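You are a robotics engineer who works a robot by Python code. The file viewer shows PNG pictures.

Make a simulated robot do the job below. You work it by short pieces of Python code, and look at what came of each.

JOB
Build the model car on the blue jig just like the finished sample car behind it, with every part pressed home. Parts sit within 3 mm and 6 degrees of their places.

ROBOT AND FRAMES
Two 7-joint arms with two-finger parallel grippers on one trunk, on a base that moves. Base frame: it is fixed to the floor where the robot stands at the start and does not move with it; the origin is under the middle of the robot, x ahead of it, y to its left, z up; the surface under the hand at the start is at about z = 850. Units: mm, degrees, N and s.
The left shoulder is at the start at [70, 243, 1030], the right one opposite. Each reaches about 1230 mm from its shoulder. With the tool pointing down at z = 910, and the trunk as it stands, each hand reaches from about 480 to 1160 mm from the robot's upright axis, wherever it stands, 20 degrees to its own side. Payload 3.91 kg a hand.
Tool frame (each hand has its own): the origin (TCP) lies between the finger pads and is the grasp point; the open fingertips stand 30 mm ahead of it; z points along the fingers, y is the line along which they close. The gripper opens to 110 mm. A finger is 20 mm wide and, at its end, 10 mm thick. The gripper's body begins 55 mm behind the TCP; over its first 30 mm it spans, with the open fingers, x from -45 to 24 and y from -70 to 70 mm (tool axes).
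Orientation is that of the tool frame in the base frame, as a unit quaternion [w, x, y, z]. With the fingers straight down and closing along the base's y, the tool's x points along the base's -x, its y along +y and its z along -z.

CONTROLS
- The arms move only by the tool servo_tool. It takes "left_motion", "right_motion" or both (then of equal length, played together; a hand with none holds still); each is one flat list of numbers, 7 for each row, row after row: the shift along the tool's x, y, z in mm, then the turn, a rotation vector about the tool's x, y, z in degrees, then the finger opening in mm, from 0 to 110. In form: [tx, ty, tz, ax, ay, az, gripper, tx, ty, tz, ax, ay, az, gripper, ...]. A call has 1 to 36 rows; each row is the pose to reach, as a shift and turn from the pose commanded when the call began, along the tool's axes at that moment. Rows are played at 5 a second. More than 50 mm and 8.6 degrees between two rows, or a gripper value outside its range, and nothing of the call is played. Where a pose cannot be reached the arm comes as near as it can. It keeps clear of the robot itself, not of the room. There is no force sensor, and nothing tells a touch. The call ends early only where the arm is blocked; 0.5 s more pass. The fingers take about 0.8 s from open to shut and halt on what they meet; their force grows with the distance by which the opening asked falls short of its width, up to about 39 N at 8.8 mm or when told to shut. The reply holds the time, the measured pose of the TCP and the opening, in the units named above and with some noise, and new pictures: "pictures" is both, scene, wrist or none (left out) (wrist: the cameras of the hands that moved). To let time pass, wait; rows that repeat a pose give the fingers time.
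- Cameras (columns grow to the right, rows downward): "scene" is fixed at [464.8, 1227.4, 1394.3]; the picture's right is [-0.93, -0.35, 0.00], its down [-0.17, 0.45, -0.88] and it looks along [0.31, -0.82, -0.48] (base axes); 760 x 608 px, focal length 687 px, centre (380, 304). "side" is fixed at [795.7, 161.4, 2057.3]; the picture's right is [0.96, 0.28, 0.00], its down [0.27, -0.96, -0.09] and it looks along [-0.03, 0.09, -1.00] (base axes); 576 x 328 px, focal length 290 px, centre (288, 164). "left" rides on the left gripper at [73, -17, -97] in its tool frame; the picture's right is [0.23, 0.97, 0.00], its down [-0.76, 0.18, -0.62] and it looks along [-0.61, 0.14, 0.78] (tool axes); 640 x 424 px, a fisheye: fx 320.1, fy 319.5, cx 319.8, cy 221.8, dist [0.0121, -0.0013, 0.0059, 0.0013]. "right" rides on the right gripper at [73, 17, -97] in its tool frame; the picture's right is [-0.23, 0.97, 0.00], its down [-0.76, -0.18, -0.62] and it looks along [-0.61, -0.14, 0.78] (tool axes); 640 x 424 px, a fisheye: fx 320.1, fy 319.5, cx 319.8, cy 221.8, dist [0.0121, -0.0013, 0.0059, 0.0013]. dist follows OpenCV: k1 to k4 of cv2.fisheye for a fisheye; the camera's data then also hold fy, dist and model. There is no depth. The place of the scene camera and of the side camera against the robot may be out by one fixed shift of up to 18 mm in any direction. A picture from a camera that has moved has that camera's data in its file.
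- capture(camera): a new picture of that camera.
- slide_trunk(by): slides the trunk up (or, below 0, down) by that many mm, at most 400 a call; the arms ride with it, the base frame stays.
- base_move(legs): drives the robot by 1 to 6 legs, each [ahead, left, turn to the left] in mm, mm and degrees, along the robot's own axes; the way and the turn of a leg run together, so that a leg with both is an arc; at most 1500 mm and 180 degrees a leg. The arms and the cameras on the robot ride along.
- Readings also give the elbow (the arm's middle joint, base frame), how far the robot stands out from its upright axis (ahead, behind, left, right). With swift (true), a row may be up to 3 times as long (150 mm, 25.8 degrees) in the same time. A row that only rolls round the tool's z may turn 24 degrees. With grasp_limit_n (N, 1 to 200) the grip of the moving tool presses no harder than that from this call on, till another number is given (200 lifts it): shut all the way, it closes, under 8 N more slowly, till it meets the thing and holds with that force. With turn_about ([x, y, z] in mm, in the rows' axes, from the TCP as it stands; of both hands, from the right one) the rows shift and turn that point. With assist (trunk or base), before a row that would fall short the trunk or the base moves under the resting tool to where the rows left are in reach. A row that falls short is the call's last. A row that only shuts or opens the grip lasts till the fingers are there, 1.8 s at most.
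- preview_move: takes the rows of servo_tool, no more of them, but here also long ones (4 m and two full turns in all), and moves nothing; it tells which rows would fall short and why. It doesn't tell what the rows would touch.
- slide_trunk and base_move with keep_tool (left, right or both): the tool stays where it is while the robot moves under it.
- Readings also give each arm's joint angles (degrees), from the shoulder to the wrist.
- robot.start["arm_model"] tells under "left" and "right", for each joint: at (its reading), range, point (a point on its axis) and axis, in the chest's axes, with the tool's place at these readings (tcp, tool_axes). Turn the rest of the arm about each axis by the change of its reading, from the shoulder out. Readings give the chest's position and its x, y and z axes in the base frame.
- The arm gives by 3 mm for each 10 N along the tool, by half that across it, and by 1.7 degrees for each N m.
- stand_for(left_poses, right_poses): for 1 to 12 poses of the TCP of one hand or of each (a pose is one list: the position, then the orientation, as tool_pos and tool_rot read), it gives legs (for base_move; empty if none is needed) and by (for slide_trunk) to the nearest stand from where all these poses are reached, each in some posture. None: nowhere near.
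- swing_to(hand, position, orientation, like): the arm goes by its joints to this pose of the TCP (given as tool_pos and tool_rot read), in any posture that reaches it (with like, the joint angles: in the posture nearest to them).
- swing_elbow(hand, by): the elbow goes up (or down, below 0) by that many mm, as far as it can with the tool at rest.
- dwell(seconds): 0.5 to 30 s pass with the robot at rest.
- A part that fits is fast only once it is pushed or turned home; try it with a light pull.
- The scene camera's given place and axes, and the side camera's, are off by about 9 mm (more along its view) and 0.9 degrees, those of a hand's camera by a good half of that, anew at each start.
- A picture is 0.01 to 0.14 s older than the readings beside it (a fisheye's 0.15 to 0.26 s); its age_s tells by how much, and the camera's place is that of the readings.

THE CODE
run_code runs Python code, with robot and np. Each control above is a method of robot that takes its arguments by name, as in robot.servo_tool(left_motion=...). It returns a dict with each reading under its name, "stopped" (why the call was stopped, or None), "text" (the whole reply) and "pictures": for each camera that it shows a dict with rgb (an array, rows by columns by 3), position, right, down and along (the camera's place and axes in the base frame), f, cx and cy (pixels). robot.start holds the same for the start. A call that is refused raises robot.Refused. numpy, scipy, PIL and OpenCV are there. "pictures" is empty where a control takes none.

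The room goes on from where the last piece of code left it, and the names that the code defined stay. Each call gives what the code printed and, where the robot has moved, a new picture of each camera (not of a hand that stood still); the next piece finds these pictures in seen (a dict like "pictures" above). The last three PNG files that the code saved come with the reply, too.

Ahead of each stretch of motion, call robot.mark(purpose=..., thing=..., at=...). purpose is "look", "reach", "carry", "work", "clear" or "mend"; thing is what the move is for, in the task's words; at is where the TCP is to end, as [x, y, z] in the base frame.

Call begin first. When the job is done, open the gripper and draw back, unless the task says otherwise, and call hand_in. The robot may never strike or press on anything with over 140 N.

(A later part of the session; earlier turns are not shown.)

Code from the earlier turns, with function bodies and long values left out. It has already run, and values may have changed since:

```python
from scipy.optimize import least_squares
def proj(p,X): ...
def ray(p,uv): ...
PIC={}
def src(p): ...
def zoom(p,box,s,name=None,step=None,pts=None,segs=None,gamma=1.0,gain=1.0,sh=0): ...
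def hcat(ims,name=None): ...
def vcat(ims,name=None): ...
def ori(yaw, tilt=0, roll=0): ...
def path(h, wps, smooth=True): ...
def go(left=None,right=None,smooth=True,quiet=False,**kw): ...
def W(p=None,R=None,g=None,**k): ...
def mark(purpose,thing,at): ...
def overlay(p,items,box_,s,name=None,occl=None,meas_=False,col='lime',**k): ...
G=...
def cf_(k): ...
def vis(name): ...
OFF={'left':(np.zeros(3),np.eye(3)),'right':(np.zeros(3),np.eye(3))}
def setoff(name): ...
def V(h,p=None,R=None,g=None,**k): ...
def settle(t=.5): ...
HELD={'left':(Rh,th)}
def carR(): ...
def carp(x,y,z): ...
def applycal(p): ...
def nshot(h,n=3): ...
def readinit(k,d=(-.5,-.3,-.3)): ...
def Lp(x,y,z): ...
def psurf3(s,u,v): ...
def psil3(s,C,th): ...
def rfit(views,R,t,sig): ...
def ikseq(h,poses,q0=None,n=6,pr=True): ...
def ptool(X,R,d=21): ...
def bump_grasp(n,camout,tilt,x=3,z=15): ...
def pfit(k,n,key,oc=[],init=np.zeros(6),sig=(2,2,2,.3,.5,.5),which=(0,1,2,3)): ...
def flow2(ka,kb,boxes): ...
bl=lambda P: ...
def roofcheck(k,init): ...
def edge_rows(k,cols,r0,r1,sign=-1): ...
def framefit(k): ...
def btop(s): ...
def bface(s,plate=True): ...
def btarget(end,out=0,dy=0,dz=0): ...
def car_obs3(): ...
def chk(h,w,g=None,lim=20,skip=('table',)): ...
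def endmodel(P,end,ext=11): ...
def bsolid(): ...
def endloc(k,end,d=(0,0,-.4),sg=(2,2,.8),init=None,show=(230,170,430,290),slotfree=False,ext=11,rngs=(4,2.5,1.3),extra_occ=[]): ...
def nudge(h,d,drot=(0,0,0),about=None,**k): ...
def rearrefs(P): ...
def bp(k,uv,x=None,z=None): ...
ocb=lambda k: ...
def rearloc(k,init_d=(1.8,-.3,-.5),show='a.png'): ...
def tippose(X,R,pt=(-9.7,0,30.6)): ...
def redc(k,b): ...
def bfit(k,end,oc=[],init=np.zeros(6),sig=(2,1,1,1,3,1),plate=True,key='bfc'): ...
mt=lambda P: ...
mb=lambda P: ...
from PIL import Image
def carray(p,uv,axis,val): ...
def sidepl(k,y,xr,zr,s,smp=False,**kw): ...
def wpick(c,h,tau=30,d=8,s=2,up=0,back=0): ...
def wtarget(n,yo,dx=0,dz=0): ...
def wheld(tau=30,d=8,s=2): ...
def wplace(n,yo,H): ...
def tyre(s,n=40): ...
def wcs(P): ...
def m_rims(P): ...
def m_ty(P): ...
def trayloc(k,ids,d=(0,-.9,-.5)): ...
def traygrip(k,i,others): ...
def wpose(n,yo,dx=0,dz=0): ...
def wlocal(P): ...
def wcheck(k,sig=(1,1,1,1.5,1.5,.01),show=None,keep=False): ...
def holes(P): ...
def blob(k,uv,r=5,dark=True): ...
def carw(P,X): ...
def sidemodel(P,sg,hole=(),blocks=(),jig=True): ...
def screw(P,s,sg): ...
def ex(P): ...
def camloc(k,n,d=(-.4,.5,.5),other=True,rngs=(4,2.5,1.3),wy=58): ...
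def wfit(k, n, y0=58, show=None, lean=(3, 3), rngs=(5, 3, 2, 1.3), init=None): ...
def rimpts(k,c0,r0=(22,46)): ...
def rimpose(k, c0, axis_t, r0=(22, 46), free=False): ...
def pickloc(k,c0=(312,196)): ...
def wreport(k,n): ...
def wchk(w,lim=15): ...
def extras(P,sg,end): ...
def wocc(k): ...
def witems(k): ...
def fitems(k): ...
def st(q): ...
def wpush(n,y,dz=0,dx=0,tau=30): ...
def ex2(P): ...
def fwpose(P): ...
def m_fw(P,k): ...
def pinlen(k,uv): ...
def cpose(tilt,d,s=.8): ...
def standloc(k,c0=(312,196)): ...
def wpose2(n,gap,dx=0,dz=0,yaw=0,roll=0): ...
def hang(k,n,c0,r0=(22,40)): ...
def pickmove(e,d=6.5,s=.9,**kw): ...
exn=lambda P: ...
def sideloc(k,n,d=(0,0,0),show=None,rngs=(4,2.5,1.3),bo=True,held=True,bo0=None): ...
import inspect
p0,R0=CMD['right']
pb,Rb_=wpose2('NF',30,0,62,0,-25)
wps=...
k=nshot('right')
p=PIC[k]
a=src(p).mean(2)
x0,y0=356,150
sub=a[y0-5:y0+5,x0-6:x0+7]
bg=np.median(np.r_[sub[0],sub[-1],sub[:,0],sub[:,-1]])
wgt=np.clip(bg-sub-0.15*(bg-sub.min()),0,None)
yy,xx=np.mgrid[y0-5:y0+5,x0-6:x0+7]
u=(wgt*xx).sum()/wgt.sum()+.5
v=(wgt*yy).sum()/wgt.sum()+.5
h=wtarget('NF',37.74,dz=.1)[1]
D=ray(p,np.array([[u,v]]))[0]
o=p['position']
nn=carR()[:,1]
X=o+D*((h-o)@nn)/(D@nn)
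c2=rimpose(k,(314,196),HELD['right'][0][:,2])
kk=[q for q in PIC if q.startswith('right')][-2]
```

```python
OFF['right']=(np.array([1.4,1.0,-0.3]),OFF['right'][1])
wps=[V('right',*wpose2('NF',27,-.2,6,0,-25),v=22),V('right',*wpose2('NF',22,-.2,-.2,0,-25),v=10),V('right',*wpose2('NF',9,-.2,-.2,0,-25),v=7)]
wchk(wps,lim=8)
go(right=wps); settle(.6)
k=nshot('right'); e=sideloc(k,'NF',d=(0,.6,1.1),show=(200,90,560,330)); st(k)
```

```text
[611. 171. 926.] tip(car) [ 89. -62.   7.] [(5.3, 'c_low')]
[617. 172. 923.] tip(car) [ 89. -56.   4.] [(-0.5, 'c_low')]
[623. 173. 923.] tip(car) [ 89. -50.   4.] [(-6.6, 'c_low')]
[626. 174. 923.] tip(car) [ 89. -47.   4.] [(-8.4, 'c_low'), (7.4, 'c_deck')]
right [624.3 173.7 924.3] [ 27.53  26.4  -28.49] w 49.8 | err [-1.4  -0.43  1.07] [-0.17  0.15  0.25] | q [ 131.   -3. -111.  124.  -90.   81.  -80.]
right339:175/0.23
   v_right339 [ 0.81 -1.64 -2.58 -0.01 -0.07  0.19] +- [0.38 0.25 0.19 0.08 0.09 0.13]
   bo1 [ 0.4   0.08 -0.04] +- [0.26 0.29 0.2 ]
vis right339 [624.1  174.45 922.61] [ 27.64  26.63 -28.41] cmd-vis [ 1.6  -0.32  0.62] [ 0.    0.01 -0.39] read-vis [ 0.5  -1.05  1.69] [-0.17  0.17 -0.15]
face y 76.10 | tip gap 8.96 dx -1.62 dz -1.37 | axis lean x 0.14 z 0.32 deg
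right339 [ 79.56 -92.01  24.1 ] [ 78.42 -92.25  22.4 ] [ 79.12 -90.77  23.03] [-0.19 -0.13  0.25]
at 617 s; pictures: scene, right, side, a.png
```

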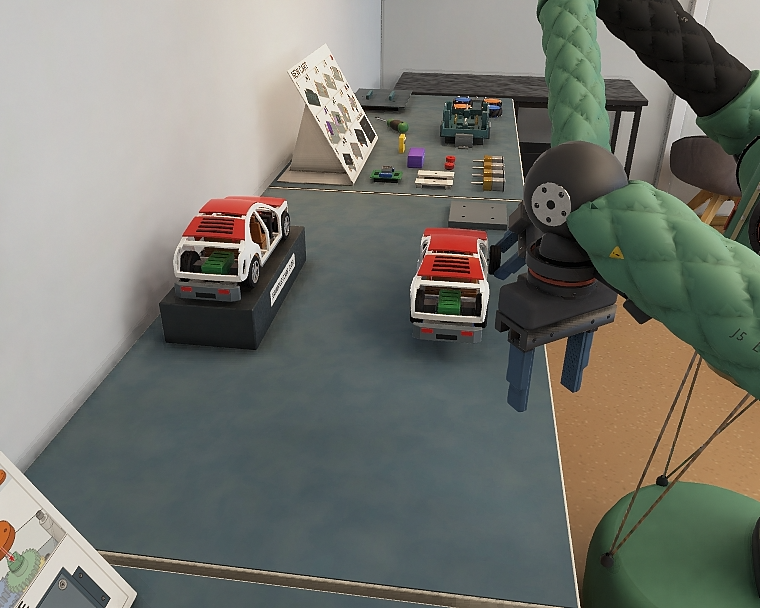

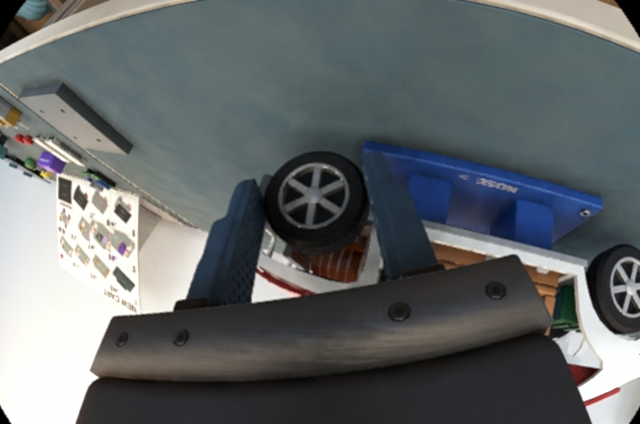

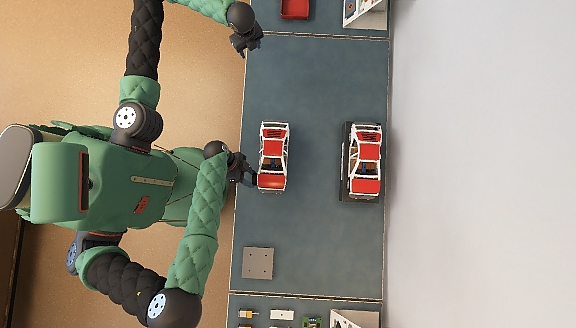

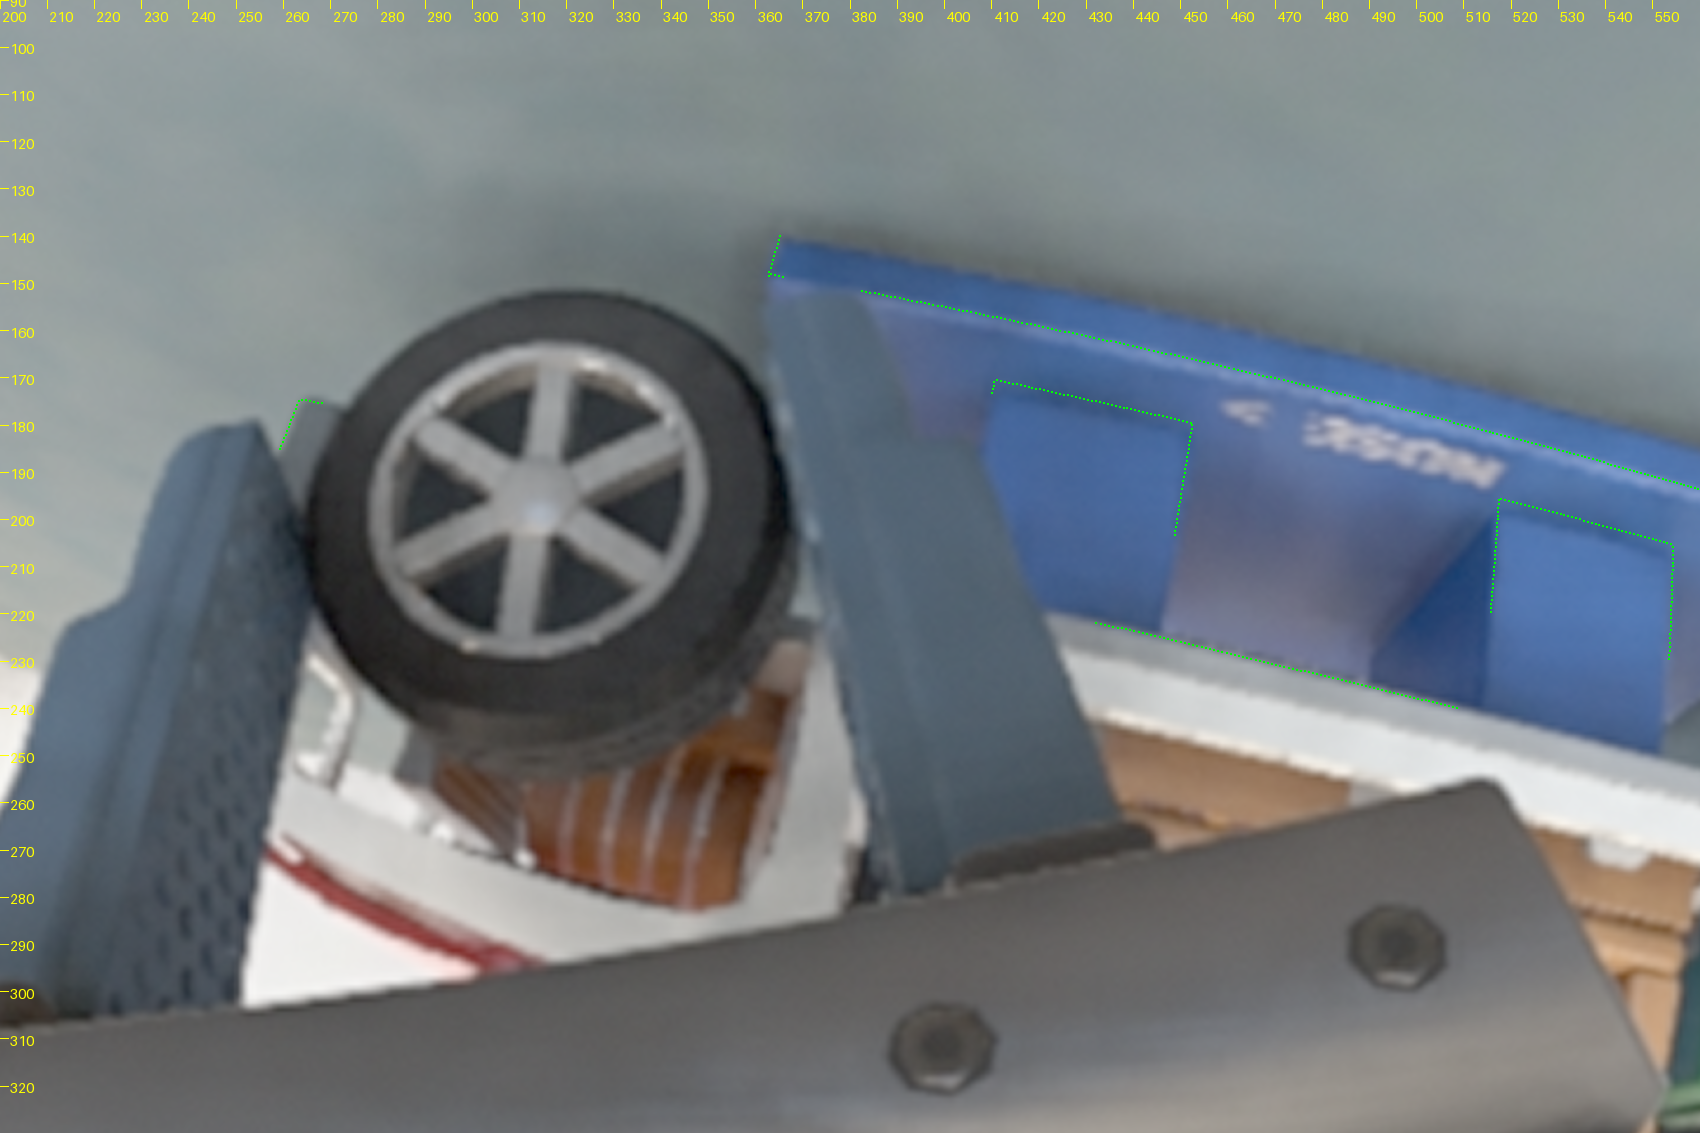

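```python
for q in['right338','right339']: st(q)
overlay(PIC['right339'],sidemodel(G,-1)+extras(G,-1,1),(440,150,640,340),1200,'a.png',gamma=.55)
overlay(PIC['right338'],sidemodel(G,-1)+extras(G,-1,1),(440,80,640,270),1200,'b.png',gamma=.55)
```

```text
right338 [  78.48 -111.17   85.41] [  79.04 -111.21   84.24] [  78.53 -109.93   85.23] [ 0.33 -0.04  0.23]
right339 [ 79.56 -92.01  24.1 ] [ 78.42 -92.25  22.4 ] [ 79.12 -90.77  23.03] [-0.19 -0.13  0.25]
at 617 s; pictures: a.png, b.png
```

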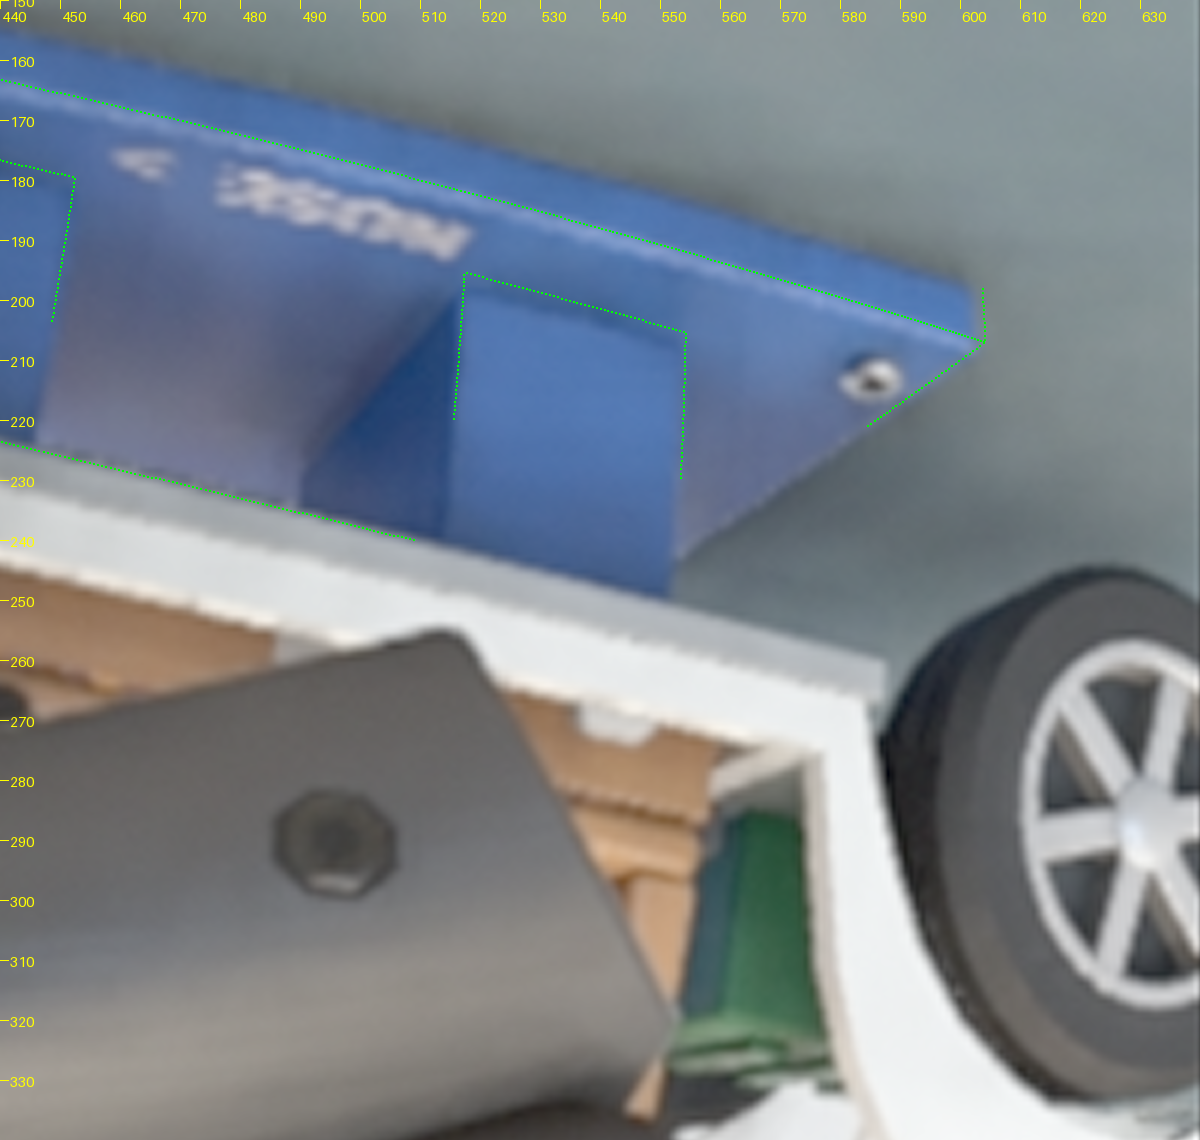

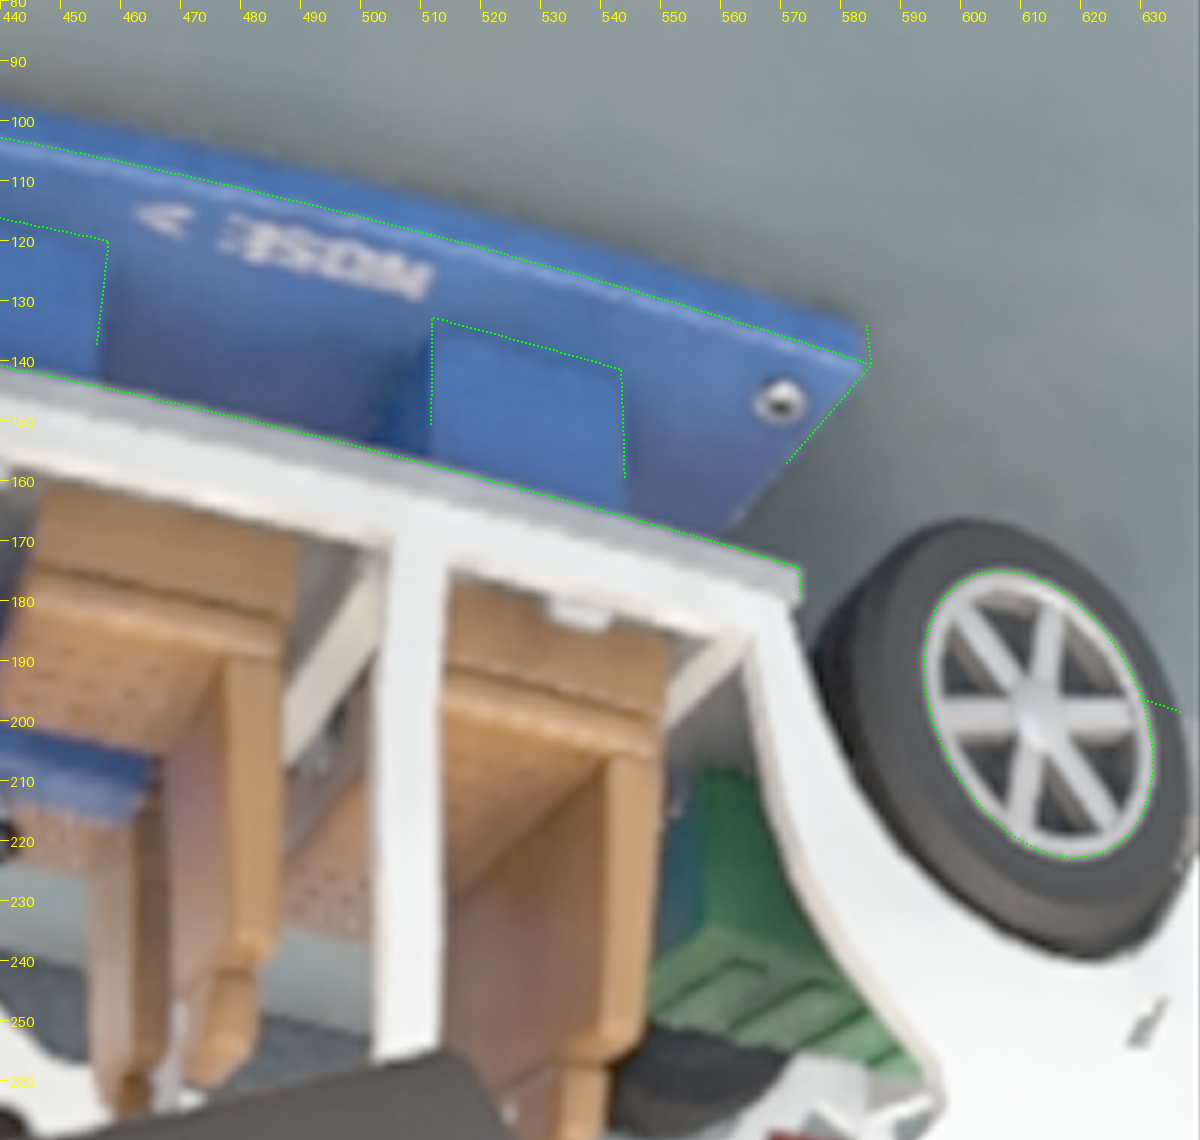

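```python
for q in['right338','right339']:
    print(q,proj(PIC[q],np.array([wtarget('NR',55.4)[1],carp(-G['chs'][0],-G['chs'][1],-G['chs'][13])])))
```

```text
right338 [[613.7  198.43]
 [573.17 174.54]]
right339 [[632.   286.56]
 [587.77 259.85]]
at 617 s; pictures: none, as the robot has not moved
```

```python
M=sidemodel(G,-1)+extras(G,-1,1)
def ov(k,c,r=14,s=560):
    overlay(PIC[k],M,(c[0]-r,c[1]-r,c[0]+r,c[1]+r),s,'t.png',gamma=.55); return Image.open('t.png').copy()
im=vcat([hcat([ov('right338',(305,120)),ov('right338',(388,98)),ov('right338',(452,126))]),hcat([ov('right339',(265,180)),ov('right339',(366,146)),ov('right339',(448,186))])]); im.save('a.png')
import os; os.remove('t.png')
```

```text
at 617 s; pictures: a.png
```

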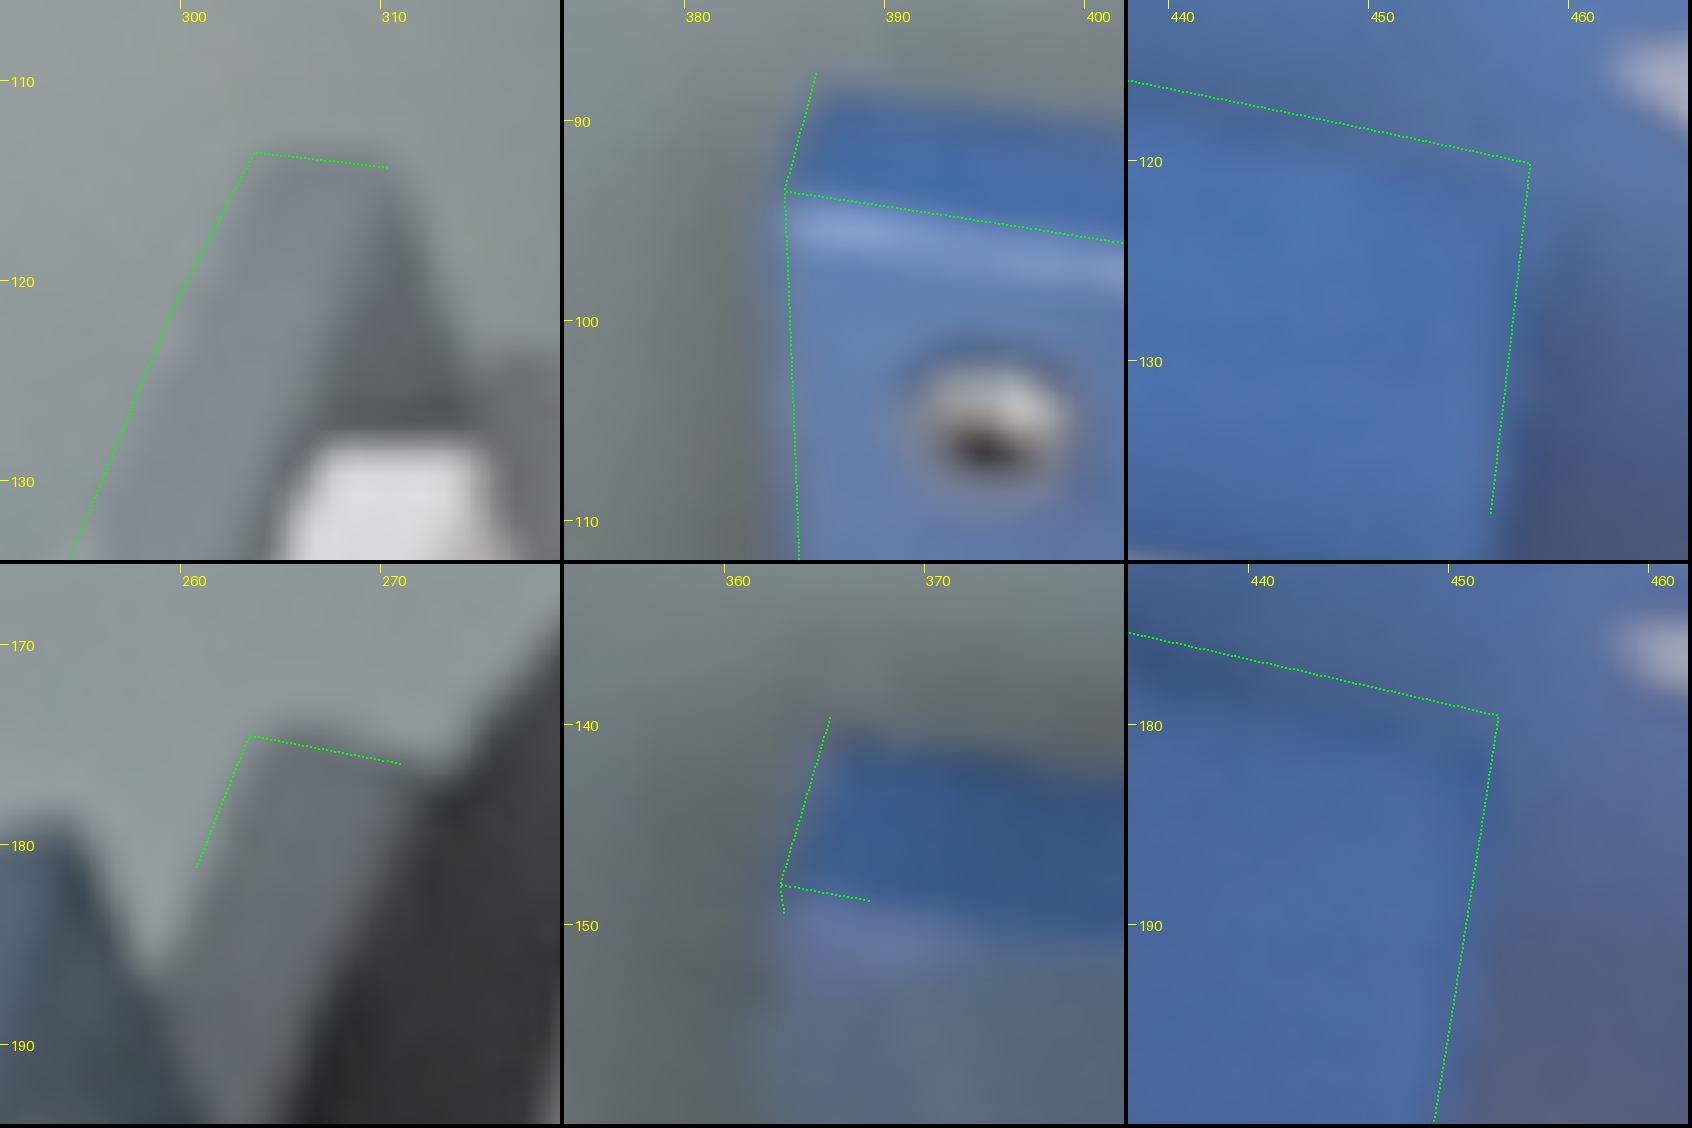

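```python
go(right=[nudge('right',[1.4,5.5,1.5],v=3)]); settle(.6)
k=nshot('right'); e=sideloc(k,'NF',d=(.5,-.5,1.2),show=(200,90,560,330)); st(k)
```

```text
right [631.1 173.2 925.8] [ 27.43  26.57 -28.39] w 49.8 | err [-0.28 -0.88  1.07] [-0.01  0.05  0.19] | q [ 131.   -3. -111.  124.  -90.   81.  -80.]
right340:208/0.20
   v_right340 [ 0.13 -2.2  -2.56 -0.03 -0.05  0.11] +- [0.36 0.23 0.18 0.07 0.09 0.13]
   bo1 [ 0.4   0.04 -0.07] +- [0.26 0.28 0.19]
vis right340 [629.85 173.5  923.76] [ 27.67  26.62 -28.41] cmd-vis [1.53 0.58 0.97] [ 0.01  0.01 -0.41] read-vis [ 1.05 -0.3   2.04] [-0.17  0.08 -0.04]
face y 70.74 | tip gap 3.61 dx 0.66 dz -0.22 | axis lean x 0.16 z 0.32 deg
right340 [ 81.26 -85.94  25.59] [ 80.72 -86.89  23.55] [ 80.52 -85.27  24.53] [-0.11 -0.16  0.37]
at 618 s; pictures: scene, right, side, a.png
```

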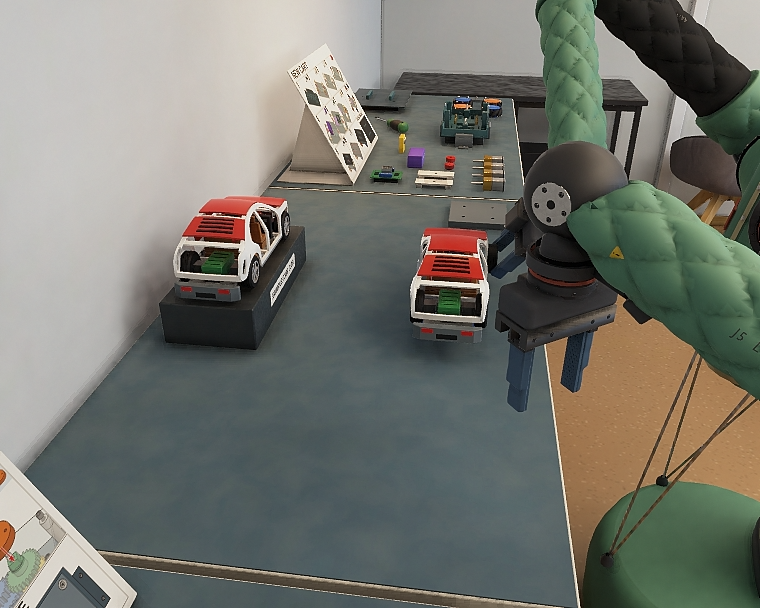

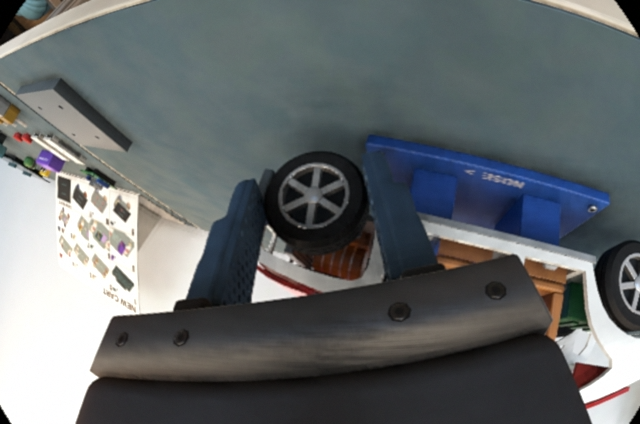

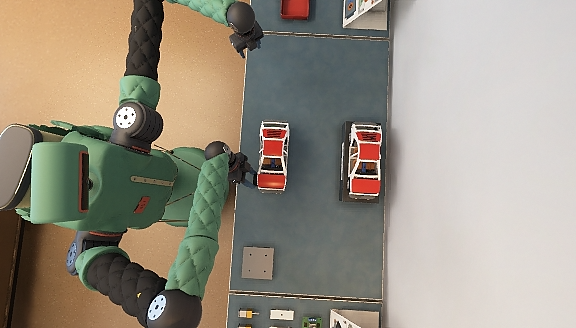

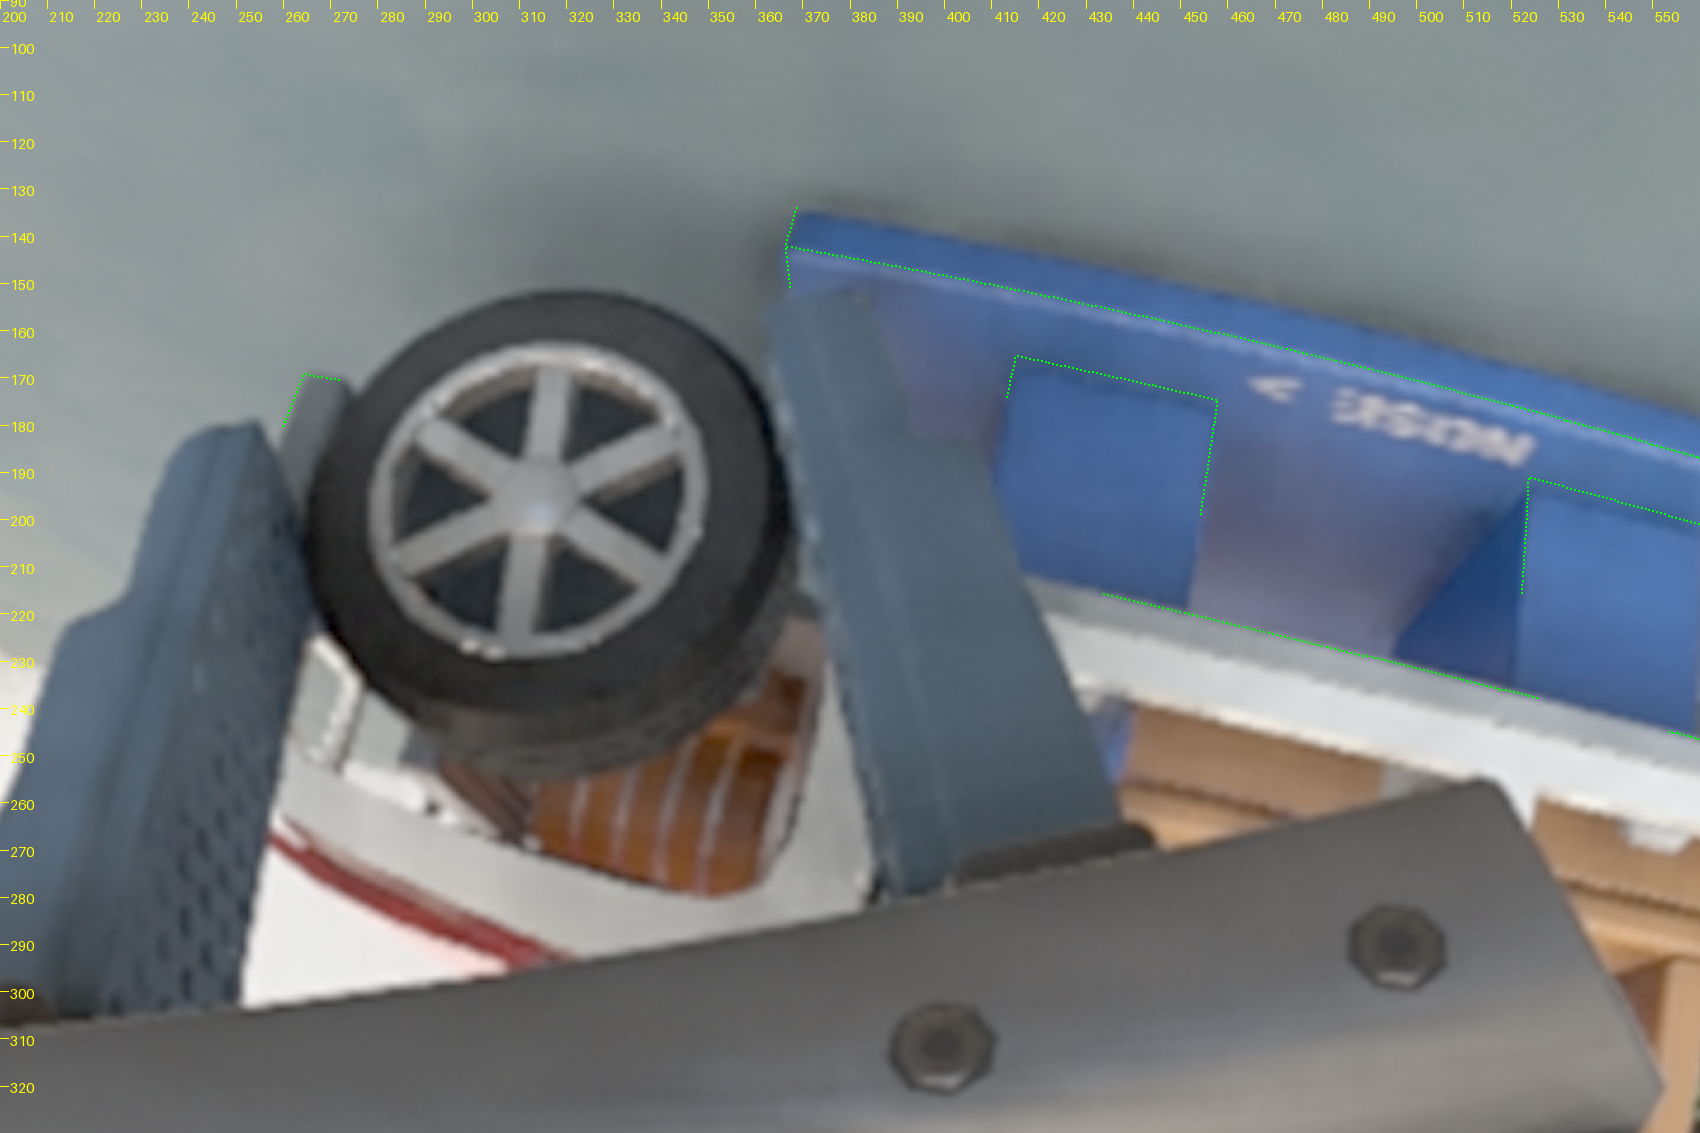

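```python
go(right=[nudge('right',[-.8,2.4,0],v=2)]); settle(.6)
k=nshot('right'); e=sideloc(k,'NF',d=(.8,-.5,1.6)); st(k)
```

```text
right [631.3 175.9 925.5] [ 27.45  26.54 -28.5 ] w 49.8 | err [-2.22  0.47  0.77] [-0.12  0.03  0.16] | q [ 130.   -3. -111.  123.  -90.   81.  -81.]
right341:211/0.32
   v_right341 [-6.05 -4.96  0.97 -0.04  0.16  0.03] +- [0.43 0.37 0.22 0.08 0.09 0.13]
   bo1 [ 0.68 -0.07 -0.02] +- [0.28 0.29 0.2 ]
vis right341 [626.28 171.15 927.13] [ 27.56  26.41 -28.4 ] cmd-vis [ 7.24  4.28 -2.4 ] [ 0.09 -0.18 -0.31] read-vis [ 4.82  4.55 -1.63] [-0.06 -0.14 -0.04]
face y 74.85 | tip gap 7.71 dx 2.19 dz 2.99 | axis lean x 0.05 z 0.53 deg
right341 [ 78.88 -85.15  25.29] [ 82.15 -90.91  26.93] [ 79.72 -82.87  24.53] [-0.08 -0.13  0.27]
at 620 s; pictures: scene, side
```

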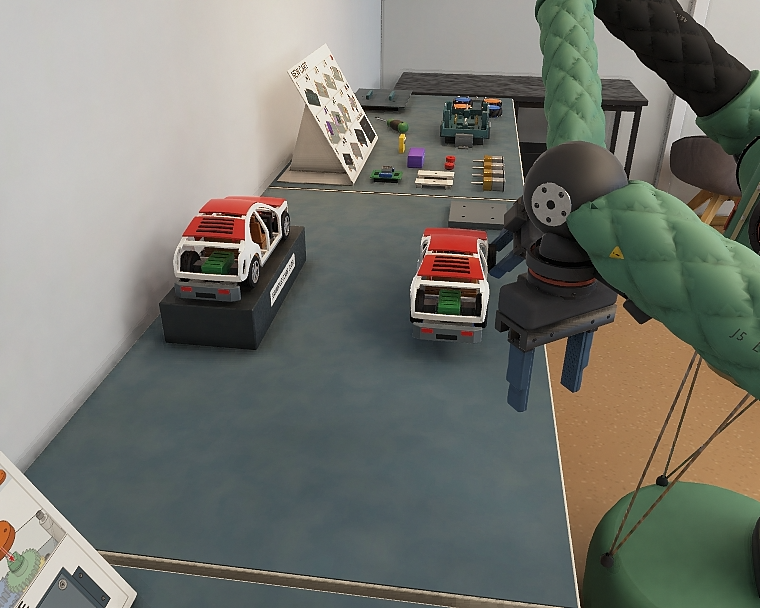

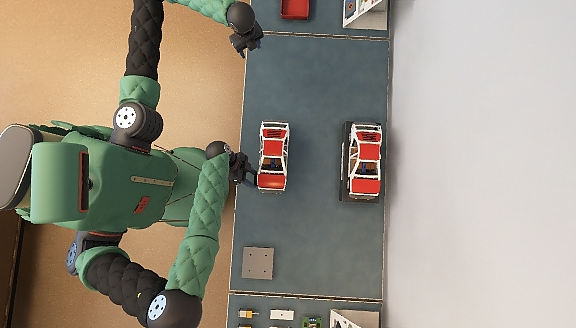

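```python
def refit(k,guess,n='NF',**kw):
    d=PIC[k]['tp']-guess; return sideloc(k,n,d=d,**kw)
G['bo1']=np.array([.4,.04,-.07])
e=refit(k,vis('right340')[0]+carR()@[-.8,1.5,0],show=(200,90,560,330),rngs=(2.5,1.8,1.3)); st(k)
flow2('right340',k,[(462,163,525,195),(255,160,275,182),(362,128,400,150),(585,200,605,218)])
```

```text
right341:212/0.27
   v_right341 [-6.12 -5.59  1.07 -0.01  0.13  0.07] +- [0.48 0.43 0.24 0.08 0.09 0.13]
   bo1 [ 0.66 -0.04 -0.01] +- [0.3  0.29 0.19]
vis right341 [626.2  170.52 927.23] [ 27.59  26.44 -28.38] cmd-vis [ 7.31  4.91 -2.49] [ 0.07 -0.16 -0.35] read-vis [ 4.9   5.18 -1.73] [-0.08 -0.11 -0.08]
face y 75.06 | tip gap 7.92 dx 2.74 dz 3.11 | axis lean x 0.09 z 0.50 deg
right341 [ 78.88 -85.15  25.29] [ 82.74 -91.14  27.02] [ 79.72 -82.87  24.53] [-0.08 -0.13  0.27]
(462, 163) [-0.77 -3.29] 0.952
(255, 160) [-2.36 -2.77] 0.927
(362, 128, 400, 150) fail
(585, 200) [ 0.49 -2.74] 0.984
at 620 s; pictures: a.png
```

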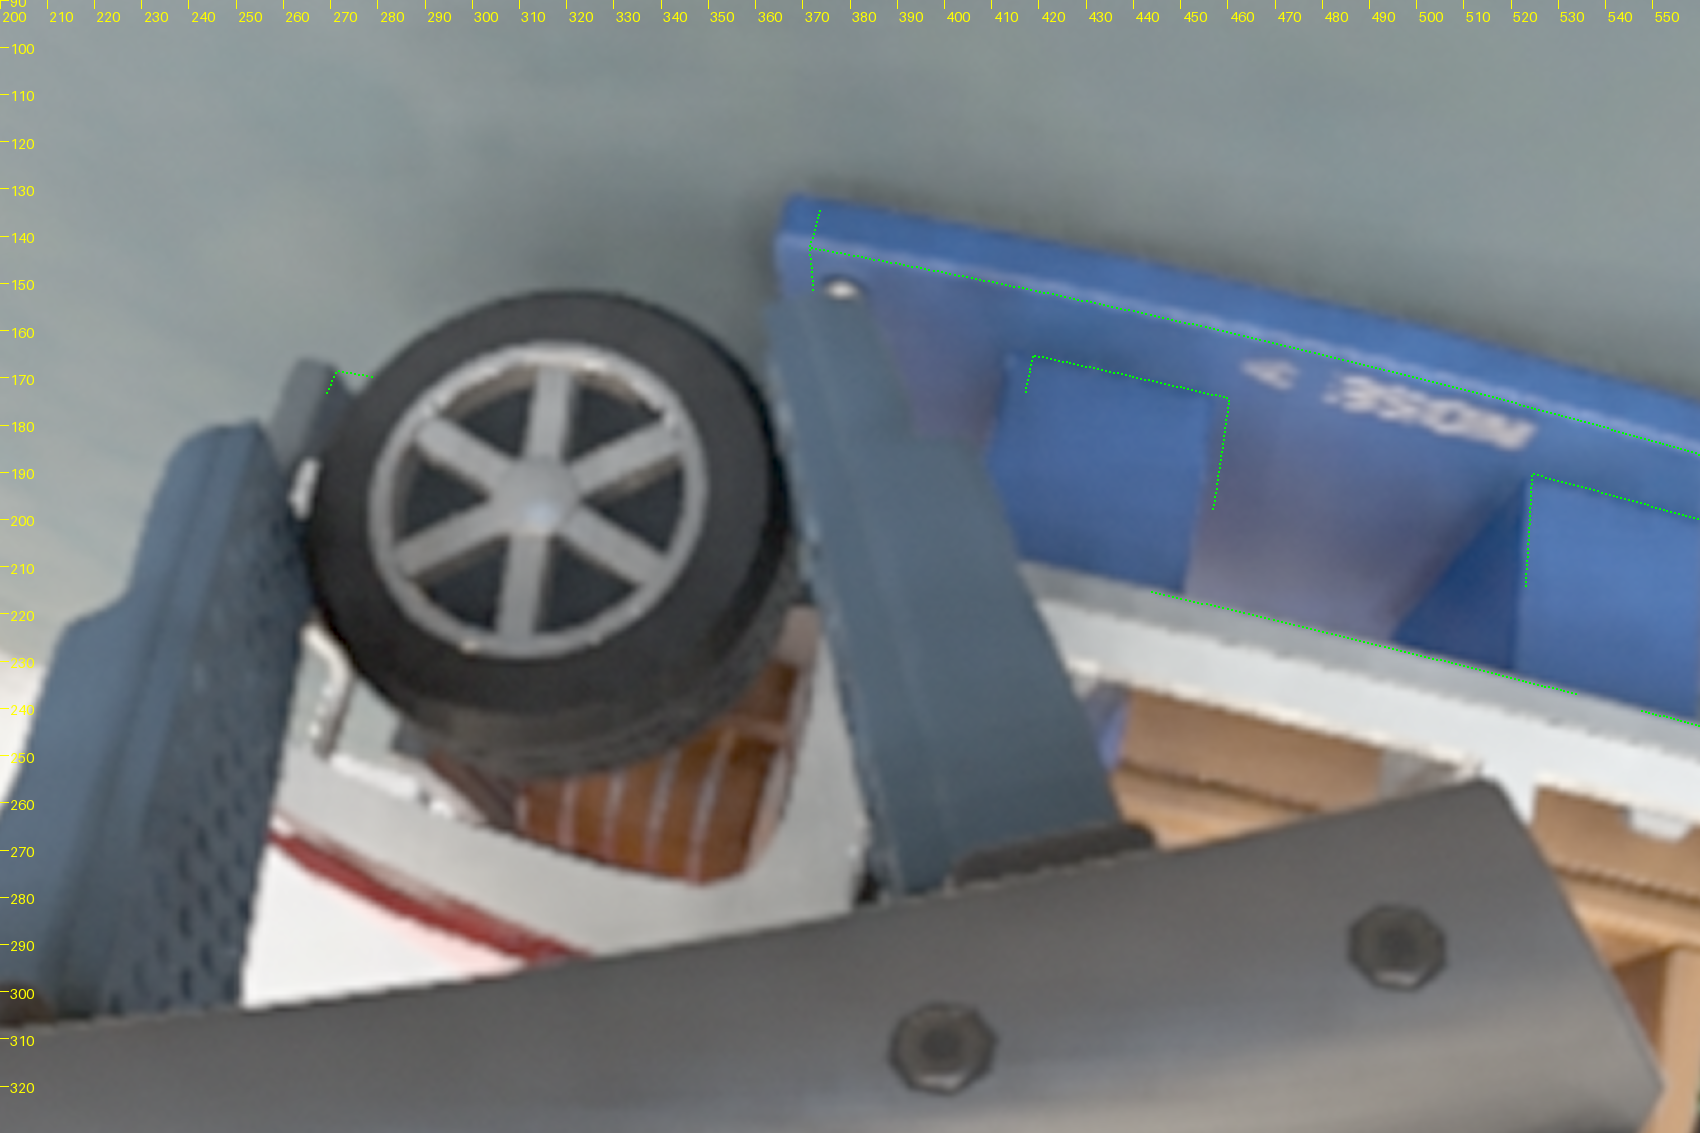

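```python
def track(kr,k,pats,guess):
    # pats: (u,v,half-w,half-h,plane point, plane normal) in the reference picture
    pr=PIC[kr]; p=PIC[k]; A=src(pr).mean(2).astype(np.float32); B=src(p).mean(2).astype(np.float32); S=[]
    for u,v,a,b,X0,nn in pats:
        uu,vv=np.meshgrid(np.arange(u-a,u+a+.1,1.),np.arange(v-b,v+b+.1,1.)); uv=np.c_[uu.ravel(),vv.ravel()]
        D=ray(pr,uv); X=pr['position']+D*(((X0-pr['position'])@nn)/(D@nn))[:,None]; S.append((X,uv))
    def smp(I,uv): return ndi.map_coordinates(I,[uv[:,1]-.5,uv[:,0]-.5],order=1,mode='nearest')
    v0=readinit(k,p['tp']-guess); v0[3:]=G['v_'+kr][3:]; x=v0.copy()
    for sgm in(2.,1.,.6):
        A_=ndi.gaussian_filter(A,sgm); B_=ndi.gaussian_filter(B,sgm)
        def nz(a): a=a-a.mean(); return a/(a.std()+1e-6)
        T=[nz(smp(A_,uv)) for X,uv in S]
        def f(x):
            G['v_'+k]=x.copy(); q=cf_(k)(G)
            return np.r_[np.concatenate([(nz(smp(B_,proj(q,X)))-t)*12/np.sqrt(len(t))*3 for (X,uv),t in zip(S,T)]),(x-v0)/[3,3,3,.12,.12,.15]]
        s=least_squares(f,x,diff_step=None,x_scale=[1,1,1,.2,.2,.2],jac=lambda x:np.array([(f(x+d)-f(x-d))/(2*d.sum()) for d in np.diag([.1,.1,.1,.03,.03,.03])]).T); x=s.x
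    f(x); applycal(p); setoff(k); q=cf_(k)(G)
    print('ncc',[round(float((nz(smp(B_,proj(q,X)))*t).mean()),3) for (X,uv),t in zip(S,T)],'+-',np.sqrt(np.diag(np.linalg.pinv(s.jac.T@s.jac))))
import scipy.ndimage as ndi
zj=G['tz']+G['jg2'][2]+G['jd'][2]; Zu=np.array([0,0,1.]); Yc=carR()[:,1]; zj=float(np.ravel(zj)[0])
PT=[(495,178,32,10,np.array([0,0,zj]),Zu),(593,208,14,10,np.array([0,0,zj]),Zu),(372,139,9,6,carp(0,-G['jg2'][1],0),Yc),(266,171,6,5,carp(0,-G['bfc'][0],0),Yc),
    (545,256,16,10,carp(0,-56.5,0),Yc),(592,264,9,12,carp(0,-56.5,0),Yc),(622,285,10,25,carp(0,-55.4,0),Yc),(520,215,10,14,carp(0,-G['jg2'][5],0),Yc),(456,216,14,12,carp(0,-50,0),Yc)][:8]
track('right340',k,PT,vis('right340')[0]+carR()@[-.8,2,0]); e=wreport(k,'NF'); st(k)
track('right340','right339',PT[:3]+PT[5:],vis('right339')[0]); e=wreport('right339','NF'); setoff(k)
overlay(PIC[k],sidemodel(G,-1)+extras(G,-1,1),(200,90,560,330),1500,'a.png',gamma=.55)
```

```text
vis right341 [631.82 175.4  924.42] [ 27.6   26.61 -28.47] cmd-vis [1.69 0.03 0.32] [ 0.06  0.03 -0.32] read-vis [-0.72  0.3   1.08] [-0.09  0.07 -0.05]
ncc [0.961, 0.981, 0.914, 0.995, 0.989, 0.998, 0.997, 0.993] +- [0.11 0.1  0.08 0.04 0.04 0.06]
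face y 68.39 | tip gap 1.25 dx -0.63 dz 0.45 | axis lean x 0.06 z 0.32 deg
right341 [ 78.88 -85.15  25.29] [ 79.34 -84.52  24.21] [ 79.72 -82.87  24.53] [-0.08 -0.13  0.27]
vis right339 [624.6  174.8  921.99] [ 27.58  26.61 -28.28] cmd-vis [ 1.11 -0.67  1.24] [-0.09 -0.05 -0.38] read-vis [ 0.   -1.4   2.31] [-0.26  0.1  -0.14]
ncc [0.965, 0.952, 0.776, 0.997, 0.995, 0.987] +- [0.16 0.12 0.13 0.05 0.06 0.07]
face y 75.55 | tip gap 8.41 dx -1.87 dz -2.03 | axis lean x 0.13 z 0.36 deg
vis right341 [631.82 175.4  924.42] [ 27.6   26.61 -28.47] cmd-vis [1.69 0.03 0.32] [ 0.06  0.03 -0.32] read-vis [-0.72  0.3   1.08] [-0.09  0.07 -0.05]
at 620 s; pictures: a.png
```

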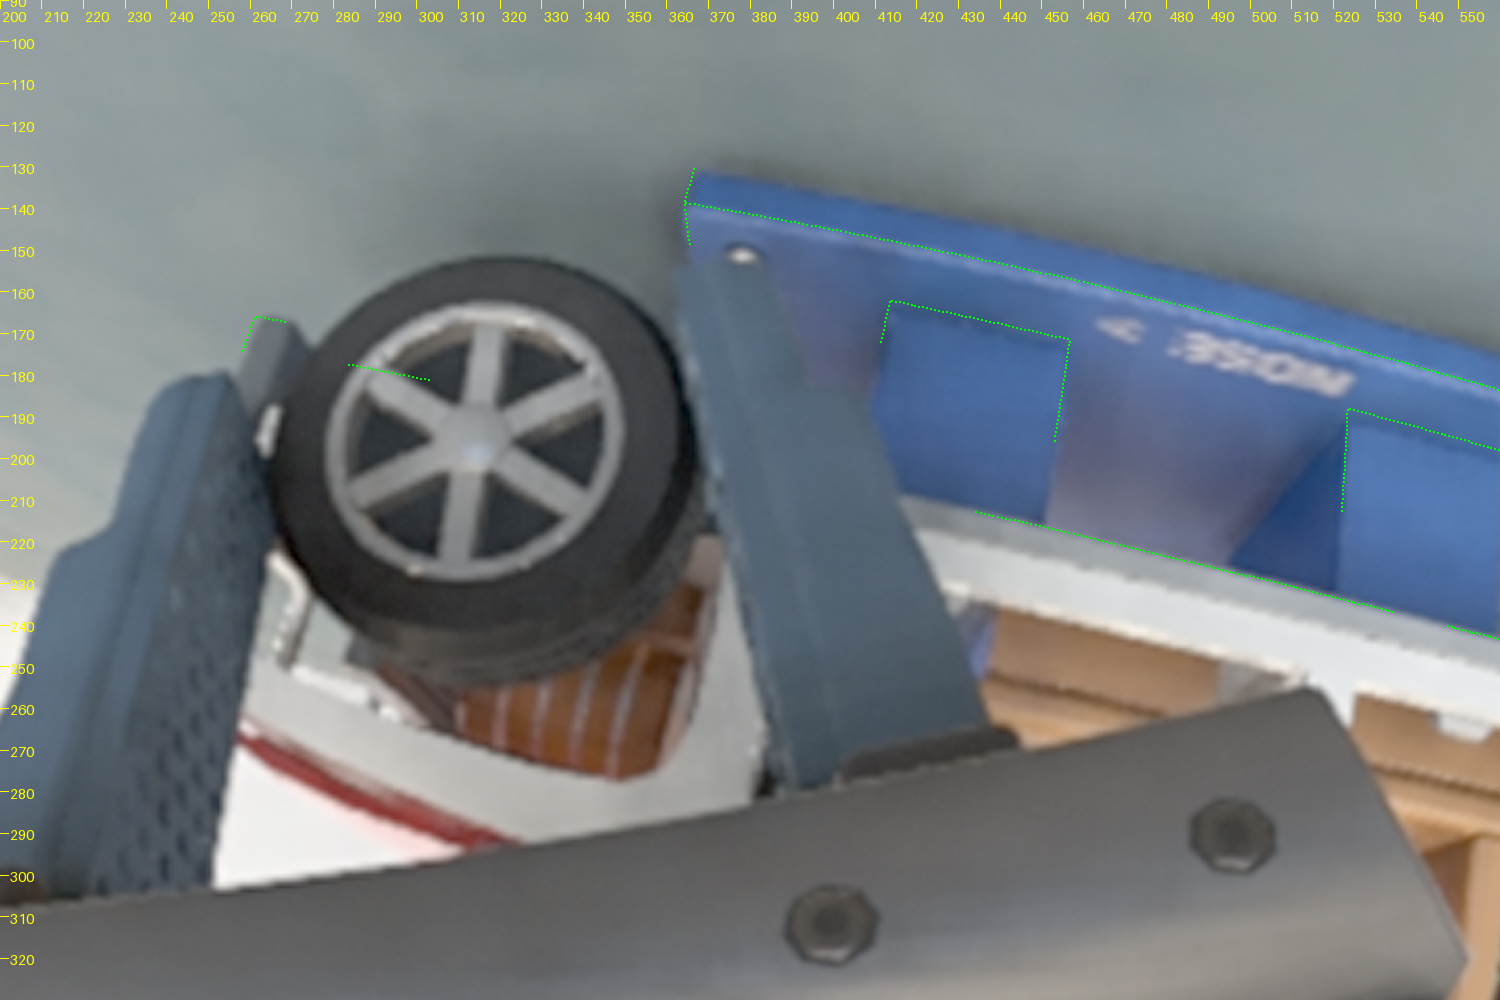

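```python
v341=G['v_right341'].copy(); t341=vis('right341')[0]
P8=[(487,121,27,9,np.array([0,0,zj]),Zu),(577,145,12,9,np.array([0,0,zj]),Zu),(392,92,9,5,carp(0,-G['jg2'][1],0),Yc),(305,116,6,4,carp(0,-G['bfc'][0],0),Yc),
    (537,179,14,7,carp(0,-56.5,0),Yc),(570,178,7,8,carp(0,-56.5,0),Yc),(500,162,16,9,carp(0,-56.5,0),Yc),(598,192,6,14,carp(0,-55.4,0),Yc),(512,143,7,9,carp(0,-G['jg2'][5],0),Yc)]
G['v_right338']; 
track('right338','right341',P8,t341); e=wreport('right341','NF')
track('right338','right341',P8[:7],t341); e=wreport('right341','NF')
G['bo1']=np.array([.45,.03,-.05]); e=refit('right341',t341,rngs=(1.3,1.))
st('right341')
```

```text
vis right341 [631.87 175.91 926.35] [ 27.41  25.34 -28.61] cmd-vis [ 1.65 -0.48 -1.61] [ 0.75 -1.05 -0.07] read-vis [-0.77 -0.21 -0.85] [ 0.61 -1.    0.19]
ncc [0.958, 0.859, 0.933, 0.937, 0.908, 0.974, 0.976, 0.966, 0.98] +- [0.11 0.1  0.07 0.04 0.04 0.06]
face y 68.66 | tip gap 1.53 dx -0.77 dz 1.49 | axis lean x -0.19 z 1.53 deg
vis right341 [632.36 176.07 926.32] [ 27.29  25.09 -28.54] cmd-vis [ 1.16 -0.63 -1.59] [ 0.81 -1.29  0.02] read-vis [-1.26 -0.37 -0.82] [ 0.67 -1.24  0.29]
ncc [0.958, 0.896, 0.932, 0.944, 0.914, 0.962, 0.977] +- [0.12 0.11 0.08 0.04 0.05 0.06]
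face y 68.25 | tip gap 1.12 dx -0.73 dz 1.27 | axis lean x -0.28 z 1.78 deg
right341:217/0.20
   v_right341 [-0.47 -0.82 -1.72 -0.02 -0.03  0.08] +- [0.36 0.23 0.18 0.07 0.09 0.12]
   bo1 [ 0.46  0.   -0.07] +- [0.28 0.29 0.19]
vis right341 [631.86 175.29 924.45] [ 27.64  26.59 -28.47] cmd-vis [1.66 0.14 0.29] [ 0.07  0.   -0.36] read-vis [-0.76  0.41  1.05] [-0.08  0.05 -0.1 ]
face y 68.38 | tip gap 1.25 dx -0.54 dz 0.46 | axis lean x 0.11 z 0.34 deg
right341 [ 78.88 -85.15  25.29] [ 79.45 -84.52  24.24] [ 79.72 -82.87  24.53] [-0.08 -0.13  0.27]
at 620 s; pictures: none, as the robot has not moved
```

```python
go(right=[nudge('right',[.15,3.6,-.55],v=1.5)]); settle(.6)
k=nshot('right'); track('right340',k,PT,t341+carR()@[0,2.5,-.4]); e=wreport(k,'NF'); st(k); tk=vis(k)[0]
c2=rimpose(k,(314,196),HELD['right'][0][:,2]); flow2('right341',k,[(280,165,345,230)])
```

```text
right [635.4 174.2 926.2] [ 27.57  26.5  -28.52] w 49.8 | err [-1.65 -1.94  2.01] [-0.15  0.05  0.27] | q [ 130.   -3. -111.  123.  -90.   81.  -81.]
vis right342 [635.17 174.91 924.26] [ 27.63  26.56 -28.33] cmd-vis [ 1.89  1.23 -0.07] [-0.03 -0.08 -0.41] read-vis [ 0.23 -0.81  2.24] [-0.12  0.11 -0.03]
ncc [0.964, 0.958, 0.939, 0.996, 0.99, 0.997, 0.997, 0.994] +- [0.11 0.1  0.08 0.04 0.04 0.06]
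face y 65.27 | tip gap -1.87 dx 0.54 dz 0.20 | axis lean x 0.16 z 0.40 deg
right342 [ 81.46 -81.36  26.29] [ 80.62 -81.39  24.05] [ 79.87 -79.27  23.98] [-0.21 -0.04  0.38]
rim rms 0.11 centre [-3.91 -0.54 26.26] lean [0. 0.]
(280, 165) [0.02 0.09] 0.99
at 621 s; pictures: scene, right, side
```

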